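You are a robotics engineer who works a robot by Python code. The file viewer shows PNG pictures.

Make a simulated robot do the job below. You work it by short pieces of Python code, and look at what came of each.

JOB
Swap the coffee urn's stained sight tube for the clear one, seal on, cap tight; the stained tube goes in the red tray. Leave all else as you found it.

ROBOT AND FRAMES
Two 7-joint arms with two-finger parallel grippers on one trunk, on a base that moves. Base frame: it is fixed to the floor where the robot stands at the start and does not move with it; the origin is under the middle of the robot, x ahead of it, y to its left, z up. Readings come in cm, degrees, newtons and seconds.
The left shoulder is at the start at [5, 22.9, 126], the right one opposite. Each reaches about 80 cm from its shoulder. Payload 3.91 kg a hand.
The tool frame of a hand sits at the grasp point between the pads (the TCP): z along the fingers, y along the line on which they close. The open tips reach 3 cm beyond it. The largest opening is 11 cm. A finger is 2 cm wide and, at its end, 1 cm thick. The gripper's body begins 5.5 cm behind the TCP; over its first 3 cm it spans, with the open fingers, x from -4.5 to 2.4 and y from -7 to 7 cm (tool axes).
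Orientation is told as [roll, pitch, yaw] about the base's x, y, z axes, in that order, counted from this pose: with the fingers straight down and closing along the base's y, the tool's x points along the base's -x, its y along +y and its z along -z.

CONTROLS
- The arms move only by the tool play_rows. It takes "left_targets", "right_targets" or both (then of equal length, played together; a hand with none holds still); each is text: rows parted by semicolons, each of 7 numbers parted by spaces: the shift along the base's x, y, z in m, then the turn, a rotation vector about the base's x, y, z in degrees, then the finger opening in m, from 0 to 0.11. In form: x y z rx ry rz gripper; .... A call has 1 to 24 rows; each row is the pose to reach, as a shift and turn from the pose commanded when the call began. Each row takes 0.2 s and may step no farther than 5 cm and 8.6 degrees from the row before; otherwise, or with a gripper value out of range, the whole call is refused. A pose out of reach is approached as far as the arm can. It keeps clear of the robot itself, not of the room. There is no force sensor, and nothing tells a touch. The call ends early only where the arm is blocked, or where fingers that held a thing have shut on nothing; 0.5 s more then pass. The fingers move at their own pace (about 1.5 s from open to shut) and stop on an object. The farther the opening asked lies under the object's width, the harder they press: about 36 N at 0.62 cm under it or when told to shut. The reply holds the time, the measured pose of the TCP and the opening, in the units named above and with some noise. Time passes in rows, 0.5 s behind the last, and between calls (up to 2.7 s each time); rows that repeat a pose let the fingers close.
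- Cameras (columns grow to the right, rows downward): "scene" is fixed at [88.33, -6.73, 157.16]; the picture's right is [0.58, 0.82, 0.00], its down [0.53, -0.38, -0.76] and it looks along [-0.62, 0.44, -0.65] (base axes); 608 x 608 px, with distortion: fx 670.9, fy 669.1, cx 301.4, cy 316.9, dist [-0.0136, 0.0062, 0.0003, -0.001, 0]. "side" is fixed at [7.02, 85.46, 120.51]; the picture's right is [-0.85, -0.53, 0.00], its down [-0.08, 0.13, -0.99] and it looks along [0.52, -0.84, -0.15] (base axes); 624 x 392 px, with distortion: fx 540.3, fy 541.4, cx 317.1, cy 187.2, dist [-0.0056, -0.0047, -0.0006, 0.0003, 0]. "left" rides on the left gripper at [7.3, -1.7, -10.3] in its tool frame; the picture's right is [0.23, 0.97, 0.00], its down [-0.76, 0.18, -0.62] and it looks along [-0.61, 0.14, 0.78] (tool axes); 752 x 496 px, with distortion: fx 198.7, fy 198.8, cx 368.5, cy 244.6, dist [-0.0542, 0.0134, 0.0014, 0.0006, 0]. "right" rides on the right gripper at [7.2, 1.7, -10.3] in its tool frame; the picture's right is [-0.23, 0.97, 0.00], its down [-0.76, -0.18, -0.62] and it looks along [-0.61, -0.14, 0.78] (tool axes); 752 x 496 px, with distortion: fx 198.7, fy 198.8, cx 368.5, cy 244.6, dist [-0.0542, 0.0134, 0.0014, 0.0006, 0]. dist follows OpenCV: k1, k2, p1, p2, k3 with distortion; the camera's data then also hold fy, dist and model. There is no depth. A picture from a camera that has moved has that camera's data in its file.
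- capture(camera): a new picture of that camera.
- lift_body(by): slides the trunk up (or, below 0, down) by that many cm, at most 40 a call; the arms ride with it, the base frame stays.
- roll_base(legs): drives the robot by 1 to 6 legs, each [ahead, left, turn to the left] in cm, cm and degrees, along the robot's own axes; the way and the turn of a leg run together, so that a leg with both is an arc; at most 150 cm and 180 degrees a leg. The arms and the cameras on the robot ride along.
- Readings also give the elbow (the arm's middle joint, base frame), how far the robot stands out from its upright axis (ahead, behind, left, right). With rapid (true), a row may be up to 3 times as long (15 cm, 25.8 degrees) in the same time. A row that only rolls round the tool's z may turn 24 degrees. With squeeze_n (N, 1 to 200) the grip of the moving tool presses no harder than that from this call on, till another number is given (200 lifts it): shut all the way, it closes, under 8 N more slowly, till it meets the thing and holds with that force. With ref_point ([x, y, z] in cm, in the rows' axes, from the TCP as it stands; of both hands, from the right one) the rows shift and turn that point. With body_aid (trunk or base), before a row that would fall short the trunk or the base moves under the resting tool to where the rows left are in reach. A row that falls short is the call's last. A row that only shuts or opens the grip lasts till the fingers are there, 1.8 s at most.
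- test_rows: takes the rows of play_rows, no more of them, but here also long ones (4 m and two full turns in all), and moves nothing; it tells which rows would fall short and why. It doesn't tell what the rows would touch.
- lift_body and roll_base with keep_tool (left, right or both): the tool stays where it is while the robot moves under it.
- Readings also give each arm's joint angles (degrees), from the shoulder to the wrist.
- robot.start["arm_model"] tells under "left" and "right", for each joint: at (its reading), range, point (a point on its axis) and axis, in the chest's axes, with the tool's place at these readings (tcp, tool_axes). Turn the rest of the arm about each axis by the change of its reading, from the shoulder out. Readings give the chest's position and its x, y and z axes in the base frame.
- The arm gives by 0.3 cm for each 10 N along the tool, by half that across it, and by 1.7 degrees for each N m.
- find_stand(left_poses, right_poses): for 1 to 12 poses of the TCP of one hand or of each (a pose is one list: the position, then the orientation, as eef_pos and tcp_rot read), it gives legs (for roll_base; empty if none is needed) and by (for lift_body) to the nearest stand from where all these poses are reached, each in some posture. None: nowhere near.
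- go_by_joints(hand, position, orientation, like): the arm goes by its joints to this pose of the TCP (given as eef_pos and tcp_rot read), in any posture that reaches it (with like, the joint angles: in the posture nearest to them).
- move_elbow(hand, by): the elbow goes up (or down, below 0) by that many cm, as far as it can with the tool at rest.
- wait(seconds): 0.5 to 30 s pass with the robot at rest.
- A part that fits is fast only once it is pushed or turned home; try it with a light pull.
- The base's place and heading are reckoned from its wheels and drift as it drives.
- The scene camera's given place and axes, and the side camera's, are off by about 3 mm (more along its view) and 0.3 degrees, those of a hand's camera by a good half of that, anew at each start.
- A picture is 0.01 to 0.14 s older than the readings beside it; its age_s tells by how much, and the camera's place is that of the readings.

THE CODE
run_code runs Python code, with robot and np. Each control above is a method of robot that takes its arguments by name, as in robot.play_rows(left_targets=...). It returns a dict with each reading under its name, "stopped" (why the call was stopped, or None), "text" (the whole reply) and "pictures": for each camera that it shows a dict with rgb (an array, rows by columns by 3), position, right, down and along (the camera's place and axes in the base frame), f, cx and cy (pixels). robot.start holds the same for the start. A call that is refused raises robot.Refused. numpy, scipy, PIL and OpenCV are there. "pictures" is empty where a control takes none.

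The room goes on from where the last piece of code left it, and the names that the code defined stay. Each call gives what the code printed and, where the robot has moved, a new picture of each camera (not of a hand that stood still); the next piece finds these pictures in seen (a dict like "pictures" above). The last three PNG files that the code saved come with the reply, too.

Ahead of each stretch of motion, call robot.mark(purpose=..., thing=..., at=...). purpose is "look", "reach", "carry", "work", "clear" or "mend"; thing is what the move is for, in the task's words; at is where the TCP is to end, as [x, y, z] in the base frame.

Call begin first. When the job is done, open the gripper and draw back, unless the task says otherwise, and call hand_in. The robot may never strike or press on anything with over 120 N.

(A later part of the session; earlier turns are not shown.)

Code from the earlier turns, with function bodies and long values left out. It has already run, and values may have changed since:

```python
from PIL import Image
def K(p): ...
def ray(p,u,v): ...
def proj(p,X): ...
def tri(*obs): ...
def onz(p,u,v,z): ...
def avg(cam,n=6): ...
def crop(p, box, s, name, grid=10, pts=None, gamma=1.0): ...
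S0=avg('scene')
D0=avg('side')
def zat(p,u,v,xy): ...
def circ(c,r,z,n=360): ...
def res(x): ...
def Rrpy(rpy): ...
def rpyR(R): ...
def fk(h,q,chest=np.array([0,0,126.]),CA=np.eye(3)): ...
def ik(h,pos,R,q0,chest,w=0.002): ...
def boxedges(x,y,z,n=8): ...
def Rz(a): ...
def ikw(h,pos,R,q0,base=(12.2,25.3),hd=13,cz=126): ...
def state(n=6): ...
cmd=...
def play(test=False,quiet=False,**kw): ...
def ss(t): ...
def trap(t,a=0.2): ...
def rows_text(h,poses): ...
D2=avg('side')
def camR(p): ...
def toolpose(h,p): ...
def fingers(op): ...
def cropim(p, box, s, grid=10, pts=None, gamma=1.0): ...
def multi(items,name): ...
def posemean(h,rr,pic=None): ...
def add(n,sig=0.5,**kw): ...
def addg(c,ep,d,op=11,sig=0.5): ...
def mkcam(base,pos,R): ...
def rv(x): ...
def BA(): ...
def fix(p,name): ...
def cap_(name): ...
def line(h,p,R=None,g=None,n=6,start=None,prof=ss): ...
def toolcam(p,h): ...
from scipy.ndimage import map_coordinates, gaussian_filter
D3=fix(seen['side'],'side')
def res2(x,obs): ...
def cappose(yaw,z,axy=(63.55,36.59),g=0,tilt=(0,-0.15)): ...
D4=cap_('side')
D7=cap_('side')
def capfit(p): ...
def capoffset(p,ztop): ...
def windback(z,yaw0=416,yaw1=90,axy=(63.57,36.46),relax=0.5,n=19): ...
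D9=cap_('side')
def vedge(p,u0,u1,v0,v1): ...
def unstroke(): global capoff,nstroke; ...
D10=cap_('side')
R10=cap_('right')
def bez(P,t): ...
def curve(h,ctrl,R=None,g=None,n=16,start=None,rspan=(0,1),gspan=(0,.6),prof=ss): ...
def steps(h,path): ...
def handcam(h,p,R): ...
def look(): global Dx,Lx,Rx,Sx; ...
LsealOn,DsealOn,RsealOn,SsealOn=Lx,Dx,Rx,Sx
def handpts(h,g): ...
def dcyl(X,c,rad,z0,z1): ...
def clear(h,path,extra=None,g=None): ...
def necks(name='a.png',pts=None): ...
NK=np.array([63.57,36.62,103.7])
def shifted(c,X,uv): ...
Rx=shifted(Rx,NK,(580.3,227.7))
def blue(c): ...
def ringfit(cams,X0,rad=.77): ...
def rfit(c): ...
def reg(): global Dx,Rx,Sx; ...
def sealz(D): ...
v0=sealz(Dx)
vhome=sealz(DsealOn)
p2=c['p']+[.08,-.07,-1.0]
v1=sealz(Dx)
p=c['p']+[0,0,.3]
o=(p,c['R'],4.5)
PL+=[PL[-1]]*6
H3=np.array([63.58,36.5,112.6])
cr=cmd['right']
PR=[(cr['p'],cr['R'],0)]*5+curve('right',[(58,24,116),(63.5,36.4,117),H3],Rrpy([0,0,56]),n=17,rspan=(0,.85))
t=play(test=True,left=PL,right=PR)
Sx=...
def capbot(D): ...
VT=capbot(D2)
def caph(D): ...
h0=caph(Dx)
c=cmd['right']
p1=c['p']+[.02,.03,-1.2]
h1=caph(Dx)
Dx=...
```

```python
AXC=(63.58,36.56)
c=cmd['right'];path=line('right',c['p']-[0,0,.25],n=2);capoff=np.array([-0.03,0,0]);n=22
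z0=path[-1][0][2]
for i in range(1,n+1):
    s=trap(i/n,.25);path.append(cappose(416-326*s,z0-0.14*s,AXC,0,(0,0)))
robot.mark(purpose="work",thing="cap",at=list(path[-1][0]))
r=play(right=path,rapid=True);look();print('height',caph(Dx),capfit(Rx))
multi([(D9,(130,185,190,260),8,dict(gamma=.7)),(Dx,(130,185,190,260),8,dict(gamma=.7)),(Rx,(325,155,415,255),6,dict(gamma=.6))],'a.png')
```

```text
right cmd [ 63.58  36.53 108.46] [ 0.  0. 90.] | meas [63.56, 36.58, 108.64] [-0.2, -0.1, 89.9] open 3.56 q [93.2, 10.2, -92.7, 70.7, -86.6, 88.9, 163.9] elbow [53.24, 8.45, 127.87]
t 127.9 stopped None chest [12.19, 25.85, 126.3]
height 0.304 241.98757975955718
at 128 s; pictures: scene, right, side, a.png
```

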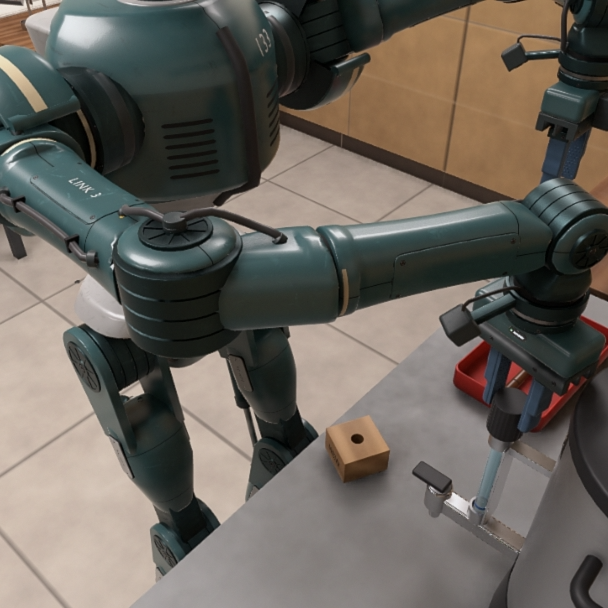

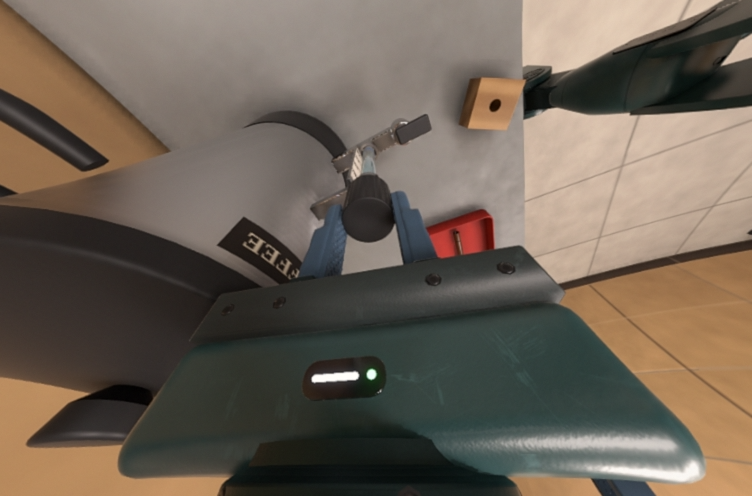

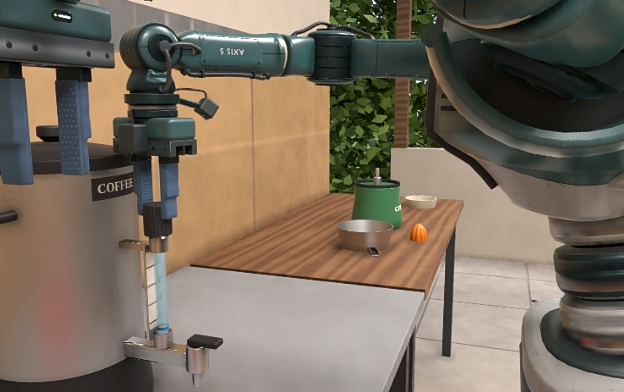

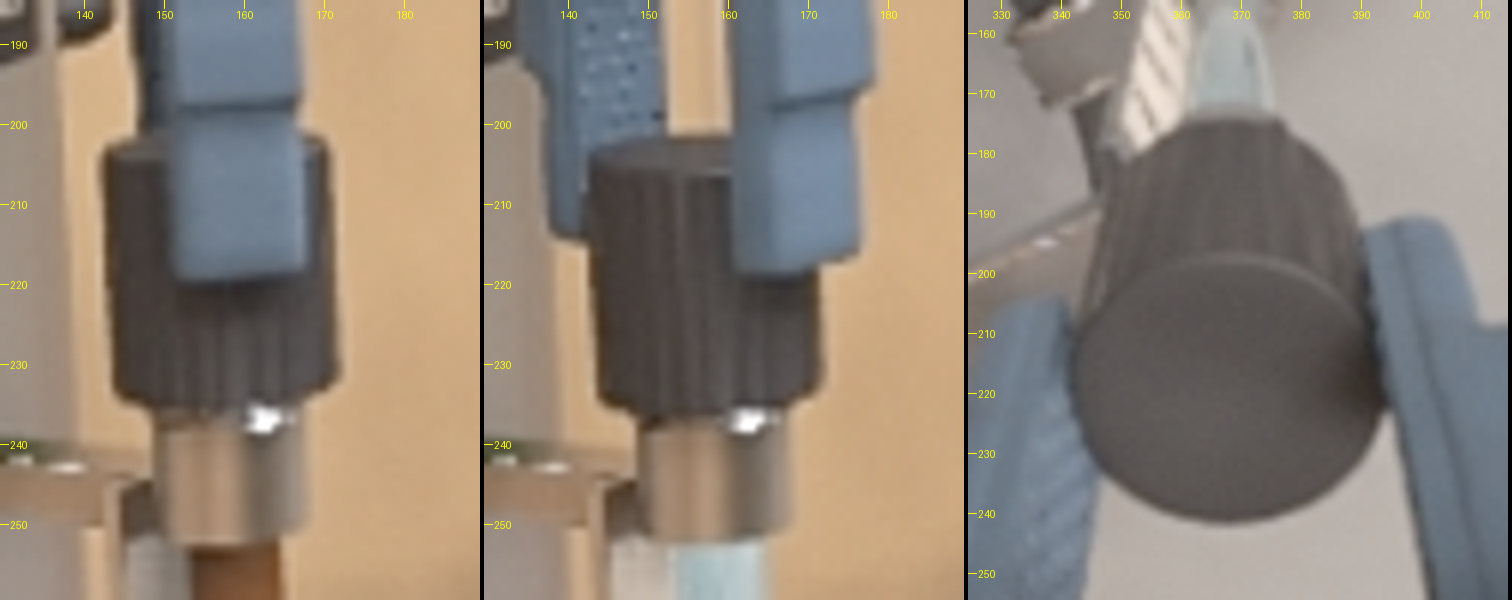

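```python
def windfwd(z,yaw0=90,yaw1=416,axy=(63.6,36.53),n=18):
    c=cmd['right'];p=np.array([*c['p'][:2],c['p'][2]+.1]);path=[(p,c['R'],0),(p,c['R'],5.0)]
    for i in range(1,n+1):
        s=trap(i/n,.2);path.append((p*(1-s)+np.array([*axy,z])*s,Rrpy([0,0,yaw0+(yaw1-yaw0)*s]),5.0))
    path.append((path[-1][0],path[-1][1],0));return path
def onstroke(h):
    global capoff
    z=106.93+h+1.4
    robot.mark(purpose="work",thing="cap",at=[*AXC,z-.2])
    r=play(right=windfwd(z),rapid=True)
    if r['stopped']: return None
    e=capoffset(cap_('right'),1.35);print('offset',e,'height',caph(cap_('side')));capoff=np.array([np.clip(e,-.3,.3),0,0]);n=20
    r=play(right=[cappose(416-326*trap(i/n,.2),z-0.2*trap(i/n,.2),AXC,0,(0,0)) for i in range(1,n+1)],rapid=True)
    look();print('height',caph(Dx))
    return None if r['stopped'] else caph(Dx)
h=onstroke(0.31)
if h is not None and 0.14<h<0.25: h=onstroke(h)
multi([(D3,(130,185,190,260),8,dict(gamma=.7)),(Dx,(130,185,190,260),8,dict(gamma=.7)),(Rx,(325,155,415,255),6,dict(gamma=.6))],'a.png')
```

```text
right cmd [ 63.6   36.53 108.64] [ 0.  0. 56.] | meas [63.54, 36.59, 108.77] [0.0, -0.1, 56.0] open 3.52 q [91.0, 10.3, -89.1, 70.6, -89.4, 91.2, -162.2] elbow [53.37, 8.11, 126.64]
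t 132.7 stopped None chest [12.17, 25.81, 126.3]
offset 0.004017318281533143 height 0.304
right cmd [ 63.58  36.56 108.44] [ 0.  0. 90.] | meas [63.62, 36.59, 108.52] [0.0, -0.1, 89.7] open 3.52 q [92.7, 10.2, -92.0, 70.5, -87.0, 89.4, 163.7] elbow [53.24, 8.03, 127.94]
t 137.1 stopped None chest [12.25, 25.77, 126.27]
height 0.187
right cmd [ 63.6   36.53 108.52] [ 0.  0. 56.] | meas [63.63, 36.64, 108.48] [0.0, -0.1, 56.0] open 3.59 q [90.8, 10.2, -89.0, 70.5, -89.6, 91.3, -162.3] elbow [53.28, 8.48, 126.61]
t 142.3 stopped None chest [12.26, 25.78, 126.27]
offset 0.015767063755539462 height 0.188
right cmd [ 63.58  36.58 108.32] [ 0.  0. 90.] | meas [63.58, 36.69, 108.43] [-0.1, 0.0, 89.6] open 3.59 q [92.5, 10.1, -91.9, 70.4, -87.2, 89.4, 163.9] elbow [53.2, 8.39, 127.34]
t 146.6 stopped None chest [12.25, 25.77, 126.29]
height 0.056
at 147 s; pictures: scene, side, a.png
```

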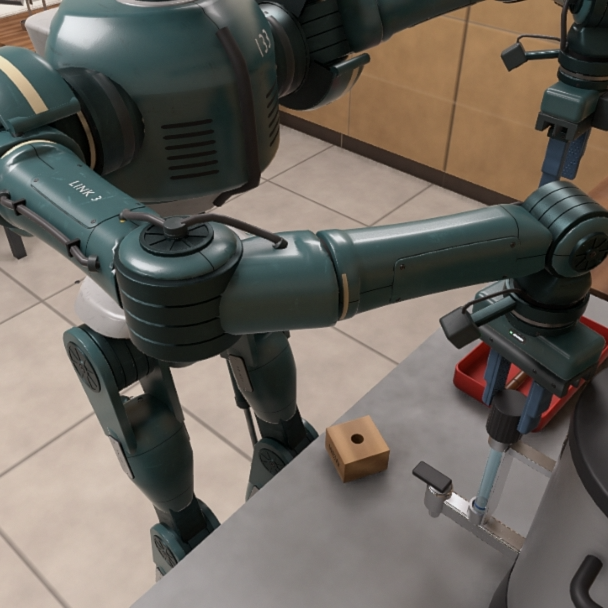

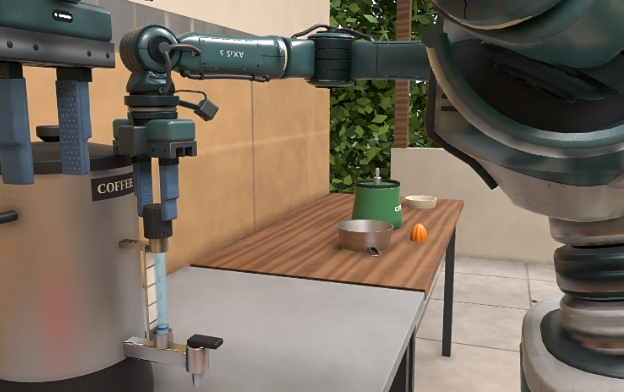

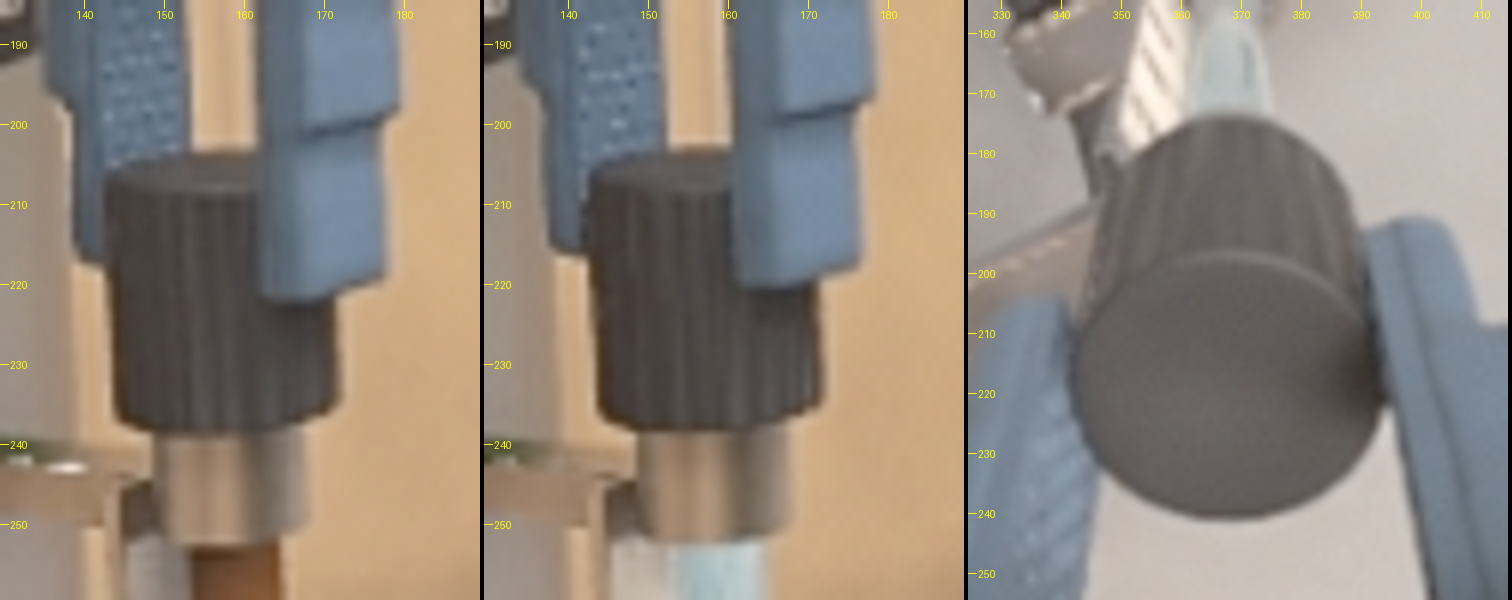

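```python
z=108.38
robot.mark(purpose="work",thing="cap",at=[*AXC,z-.1])
r=play(right=windfwd(z,yaw1=290,axy=(63.59,36.54),n=12),rapid=True)
Rg=cap_('right');e=capoffset(Rg,1.35);print('offset',e);capoff=np.array([np.clip(e,-.3,.3),0,0])
yaw=290.;shots=[Rg]
def turn(d,n):
    global yaw,r
    r=play(right=[cappose(yaw-d*trap(i/n,.25),z-0.08,AXC,0,(0,0)) for i in range(1,n+1)]);yaw-=d;look();shots.append(Rx)
    lag=(np.mean([r['right_tcp_rot'][2]%360,rpyR(Rx['R'])[2]%360])-yaw+180)%360-180
    print('turned',290-yaw,'lag',round(lag,2),'height',caph(Dx));return lag
lag=turn(105,17)
while lag<0.6 and 290-yaw<160 and not r['stopped']: lag=turn(20,5)
multi([(p,(335,165,402,250),5,dict(gamma=.5)) for p in shots],'a.png')
```

```text
right cmd [ 63.59  36.54 108.38] [  0.   0. -70.] | meas [63.58, 36.72, 108.45] [-0.1, 0.0, -69.7] open 3.59 q [91.2, 10.1, -89.8, 70.3, -89.0, 90.8, -36.6] elbow [53.02, 8.38, 127.18]
t 150.3 stopped None chest [12.25, 25.8, 126.29]
offset -0.009796412041518952
right cmd [ 63.59  36.56 108.3 ] [   0.    0. -175.] | meas [63.55, 36.68, 108.41] [-0.1, 0.3, -174.5] open 3.59 q [91.2, 10.3, -90.0, 70.8, -89.1, 90.4, 68.4] elbow [53.23, 8.05, 127.13]
t 154.1 stopped None chest [12.23, 25.77, 126.3]
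turned 105.0 lag 0.54 height -0.013
right cmd [ 63.59  36.56 108.3 ] [  0.   0. 165.] | meas [63.29, 36.71, 108.41] [0.2, 0.0, 166.1] open 3.57 q [91.3, 10.0, -90.1, 70.5, -88.8, 90.7, 87.8] elbow [53.32, 8.51, 126.87]
t 155.4 stopped None chest [12.05, 25.79, 126.42]
turned 125.0 lag 1.12 height -0.012
at 155 s; pictures: scene, right, side, a.png
```

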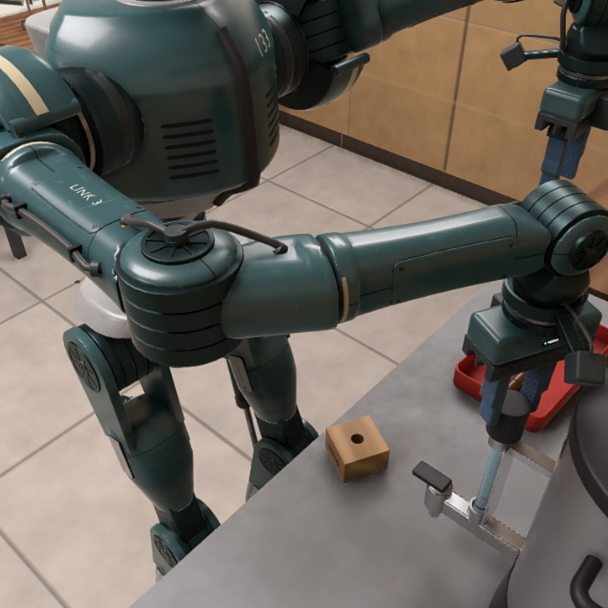

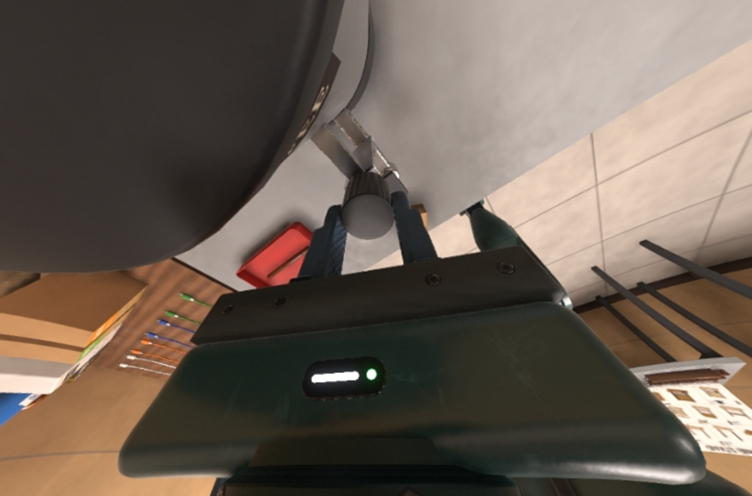

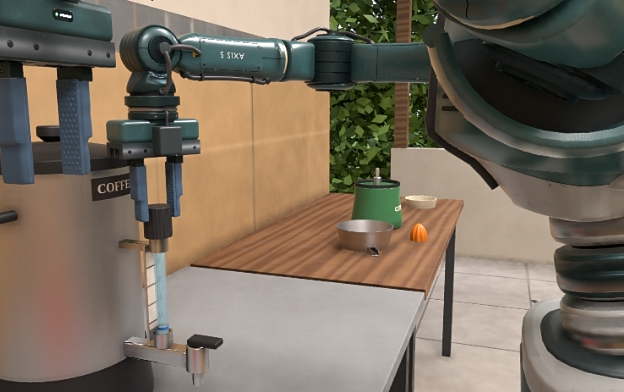

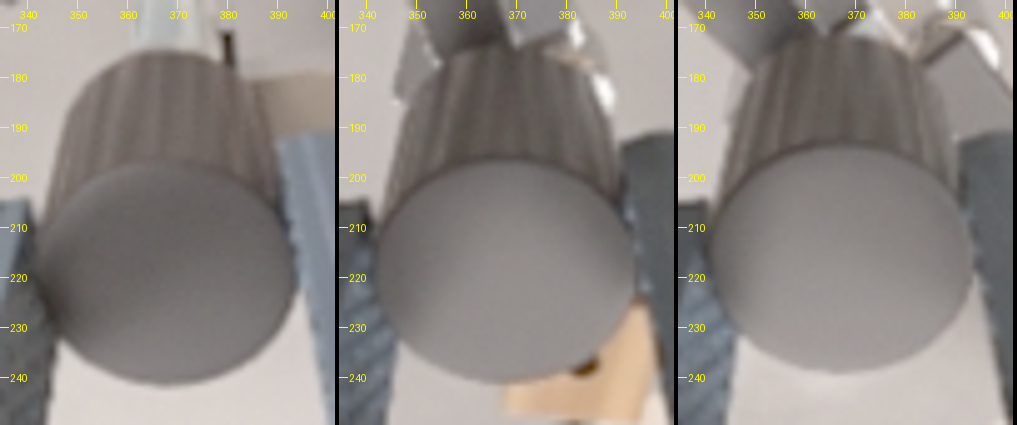

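```python
def unwrap(p,e):
    tc=toolcam(p,'right');t=np.radians(np.arange(-70,70.1,.25));rows=[]
    for zz in np.linspace(2.2,5.0,12):
        q=proj(tc,np.stack([e+1.8*np.cos(t),1.8*np.sin(t),0*t+zz],1));rows.append(map_coordinates(p['rgb'].astype(float).mean(2),q.T[::-1],order=3))
    a=np.mean(rows,0);a=a/gaussian_filter(a,40)-1;return a/a.std()
U=[unwrap(p,capoffset(p,1.35)) for p in shots];print([round(capoffset(p,1.35),2) for p in shots])
Image.fromarray(np.clip(128+55*np.repeat(np.array(U),40,0),0,255).astype(np.uint8)).resize((1122,240)).save('a.png')
for a,b in((0,1),(1,2)):
    sh=np.arange(-120,121);cc=np.array([np.corrcoef(U[a][130:-130],U[b][130+s:len(U[b])-130+s])[0,1] for s in sh])
    print([(s/4,round(c,2)) for i,(s,c) in enumerate(zip(sh,cc)) if 0<i<len(sh)-1 and c>cc[i-1] and c>cc[i+1]])
multi([(D2,(135,195,180,255),12,dict(gamma=.55)),(Dx,(135,195,180,255),12,dict(gamma=.55))],'b.png')
```

```text
[-0.01, 0.02, 0.23]
[(np.float64(-19.25), np.float64(0.41)), (np.float64(-1.75), np.float64(0.84)), (np.float64(16.5), np.float64(0.65))]
[(np.float64(-22.0), np.float64(0.81)), (np.float64(-3.5), np.float64(0.66)), (np.float64(13.5), np.float64(0.49)), (np.float64(29.25), np.float64(0.46))]
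at 155 s; pictures: a.png, b.png
```

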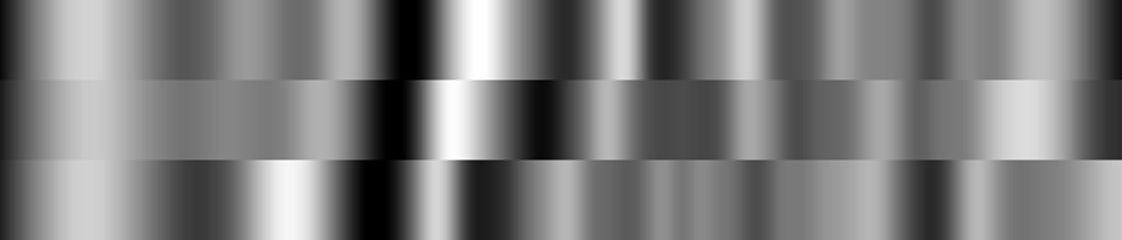

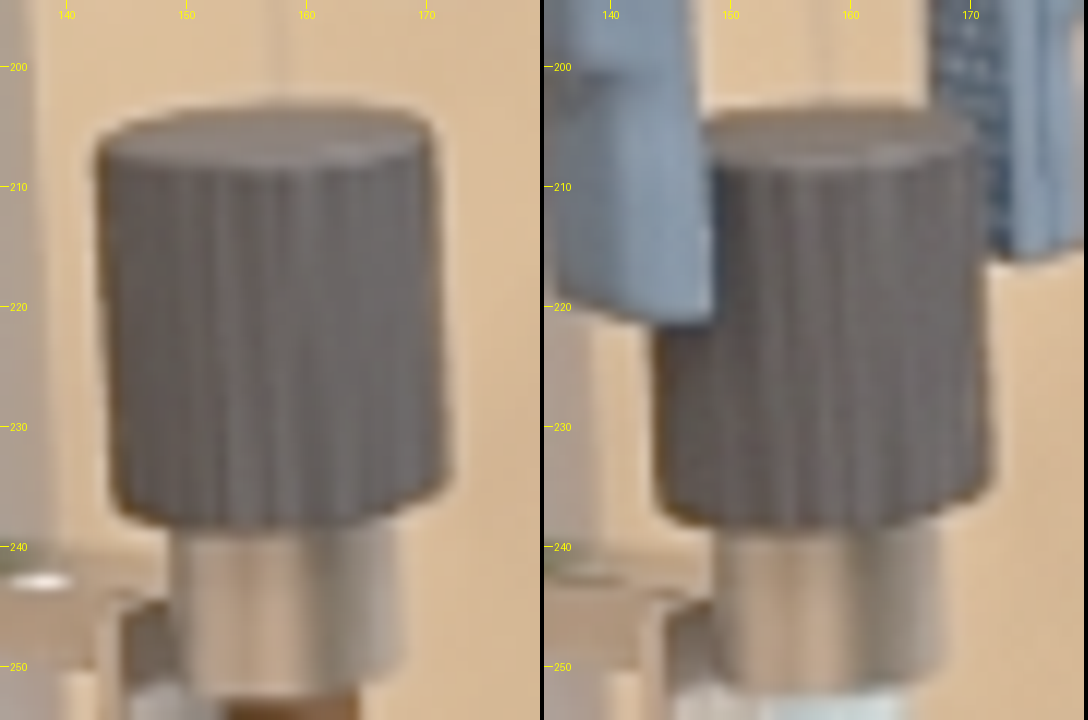

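```python
c=cmd['right'];o=(c['p'],c['R'],5.6);E=np.array([50,14,117.])
PR=[o]+curve('right',[c['p']+[0,0,6],c['p']+[-1,-1,11],(56,24,118),E],g=9,n=16,start=o,gspan=(.5,1))
cl=clear('right',PR);print(steps('right',PR),cl)
if cl['urn'][0]>0.5 and cl['knob'][0]>0.5:
    robot.mark(purpose="clear",thing="cap",at=list(E))
    r=play(right=PR);look();print('cap height',caph(Dx))
    multi([(S0,(315,280,608,580),3,dict(grid=0)),(Sx,(315,280,608,580),3,dict(grid=0))],'a.png')
    multi([(D0,(100,190,240,392),4,dict(grid=0)),(Dx,(100,190,240,392),4,dict(grid=0))],'b.png')
```

```text
(np.float64(3.53), np.float64(0.0)) {'urn': (1.5, 0), 'knob': (2.6, 1), 'spare': (21.0, 0), 'block': (28.8, 0), 'gauge': (2.2, 0), 'tube': (1.9, 0), 'tap': (15.4, 0), 'handle': (9.9, 0), 'table': (29.5, 0)}
right cmd [ 50.  14. 117.] [  0.   0. 165.] | meas [49.91, 14.11, 117.03] [0.0, -0.2, 165.0] open 9.02 q [100.0, 56.3, -80.6, 127.0, -74.4, 100.7, 101.0] elbow [46.08, -15.29, 129.85]
t 159.8 stopped None chest [12.09, 25.8, 126.42]
cap height -0.006
at 160 s; pictures: scene, right, side, a.png, b.png
```

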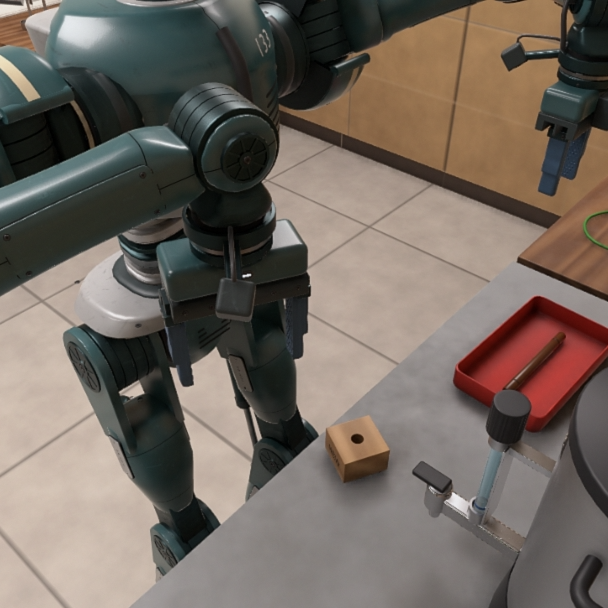

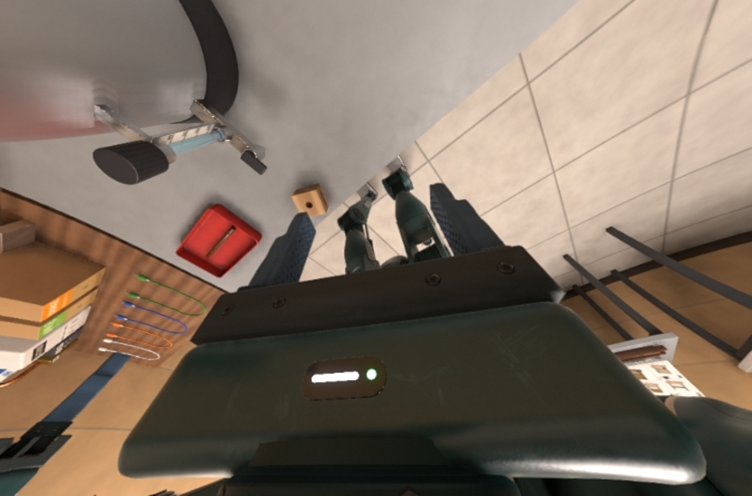

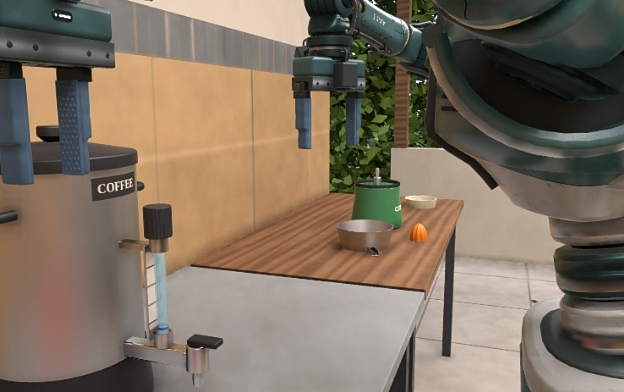

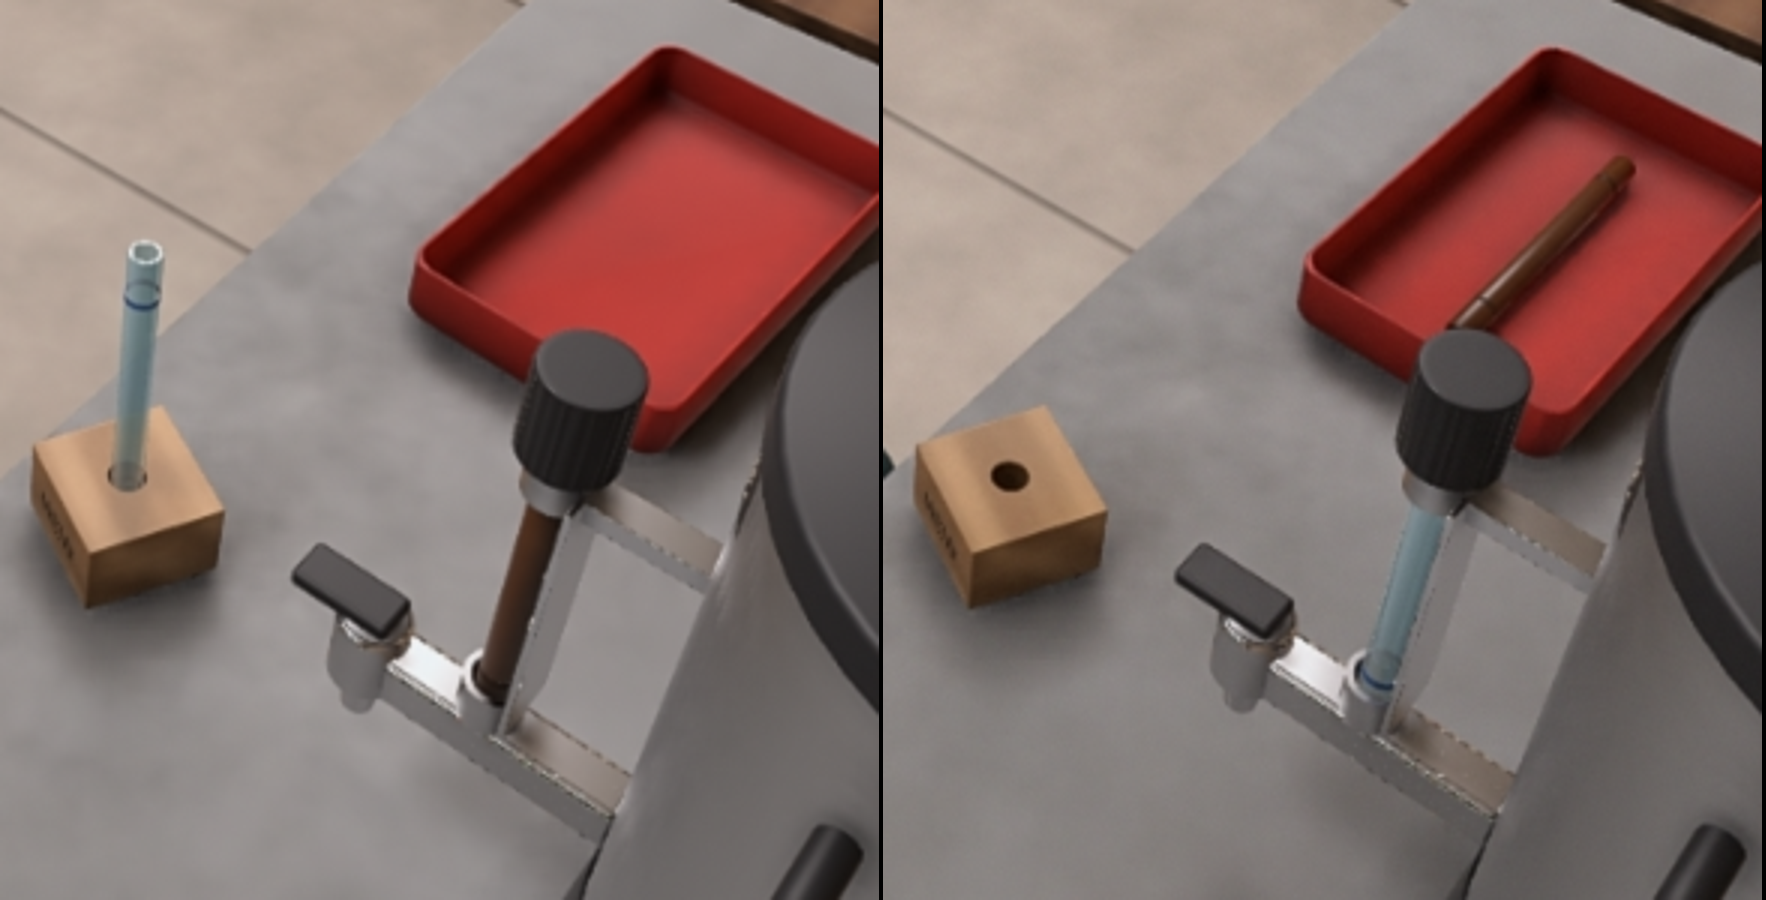

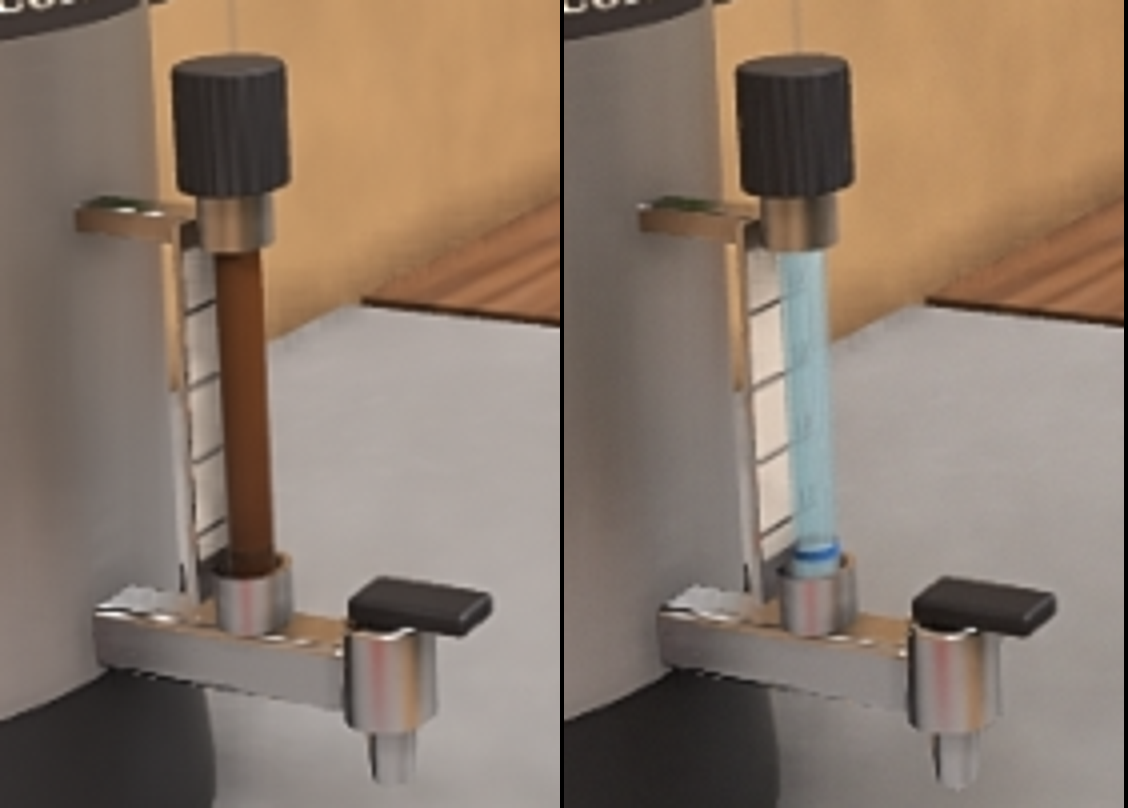

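Request:
hand_in()

```text
Handed in.
```

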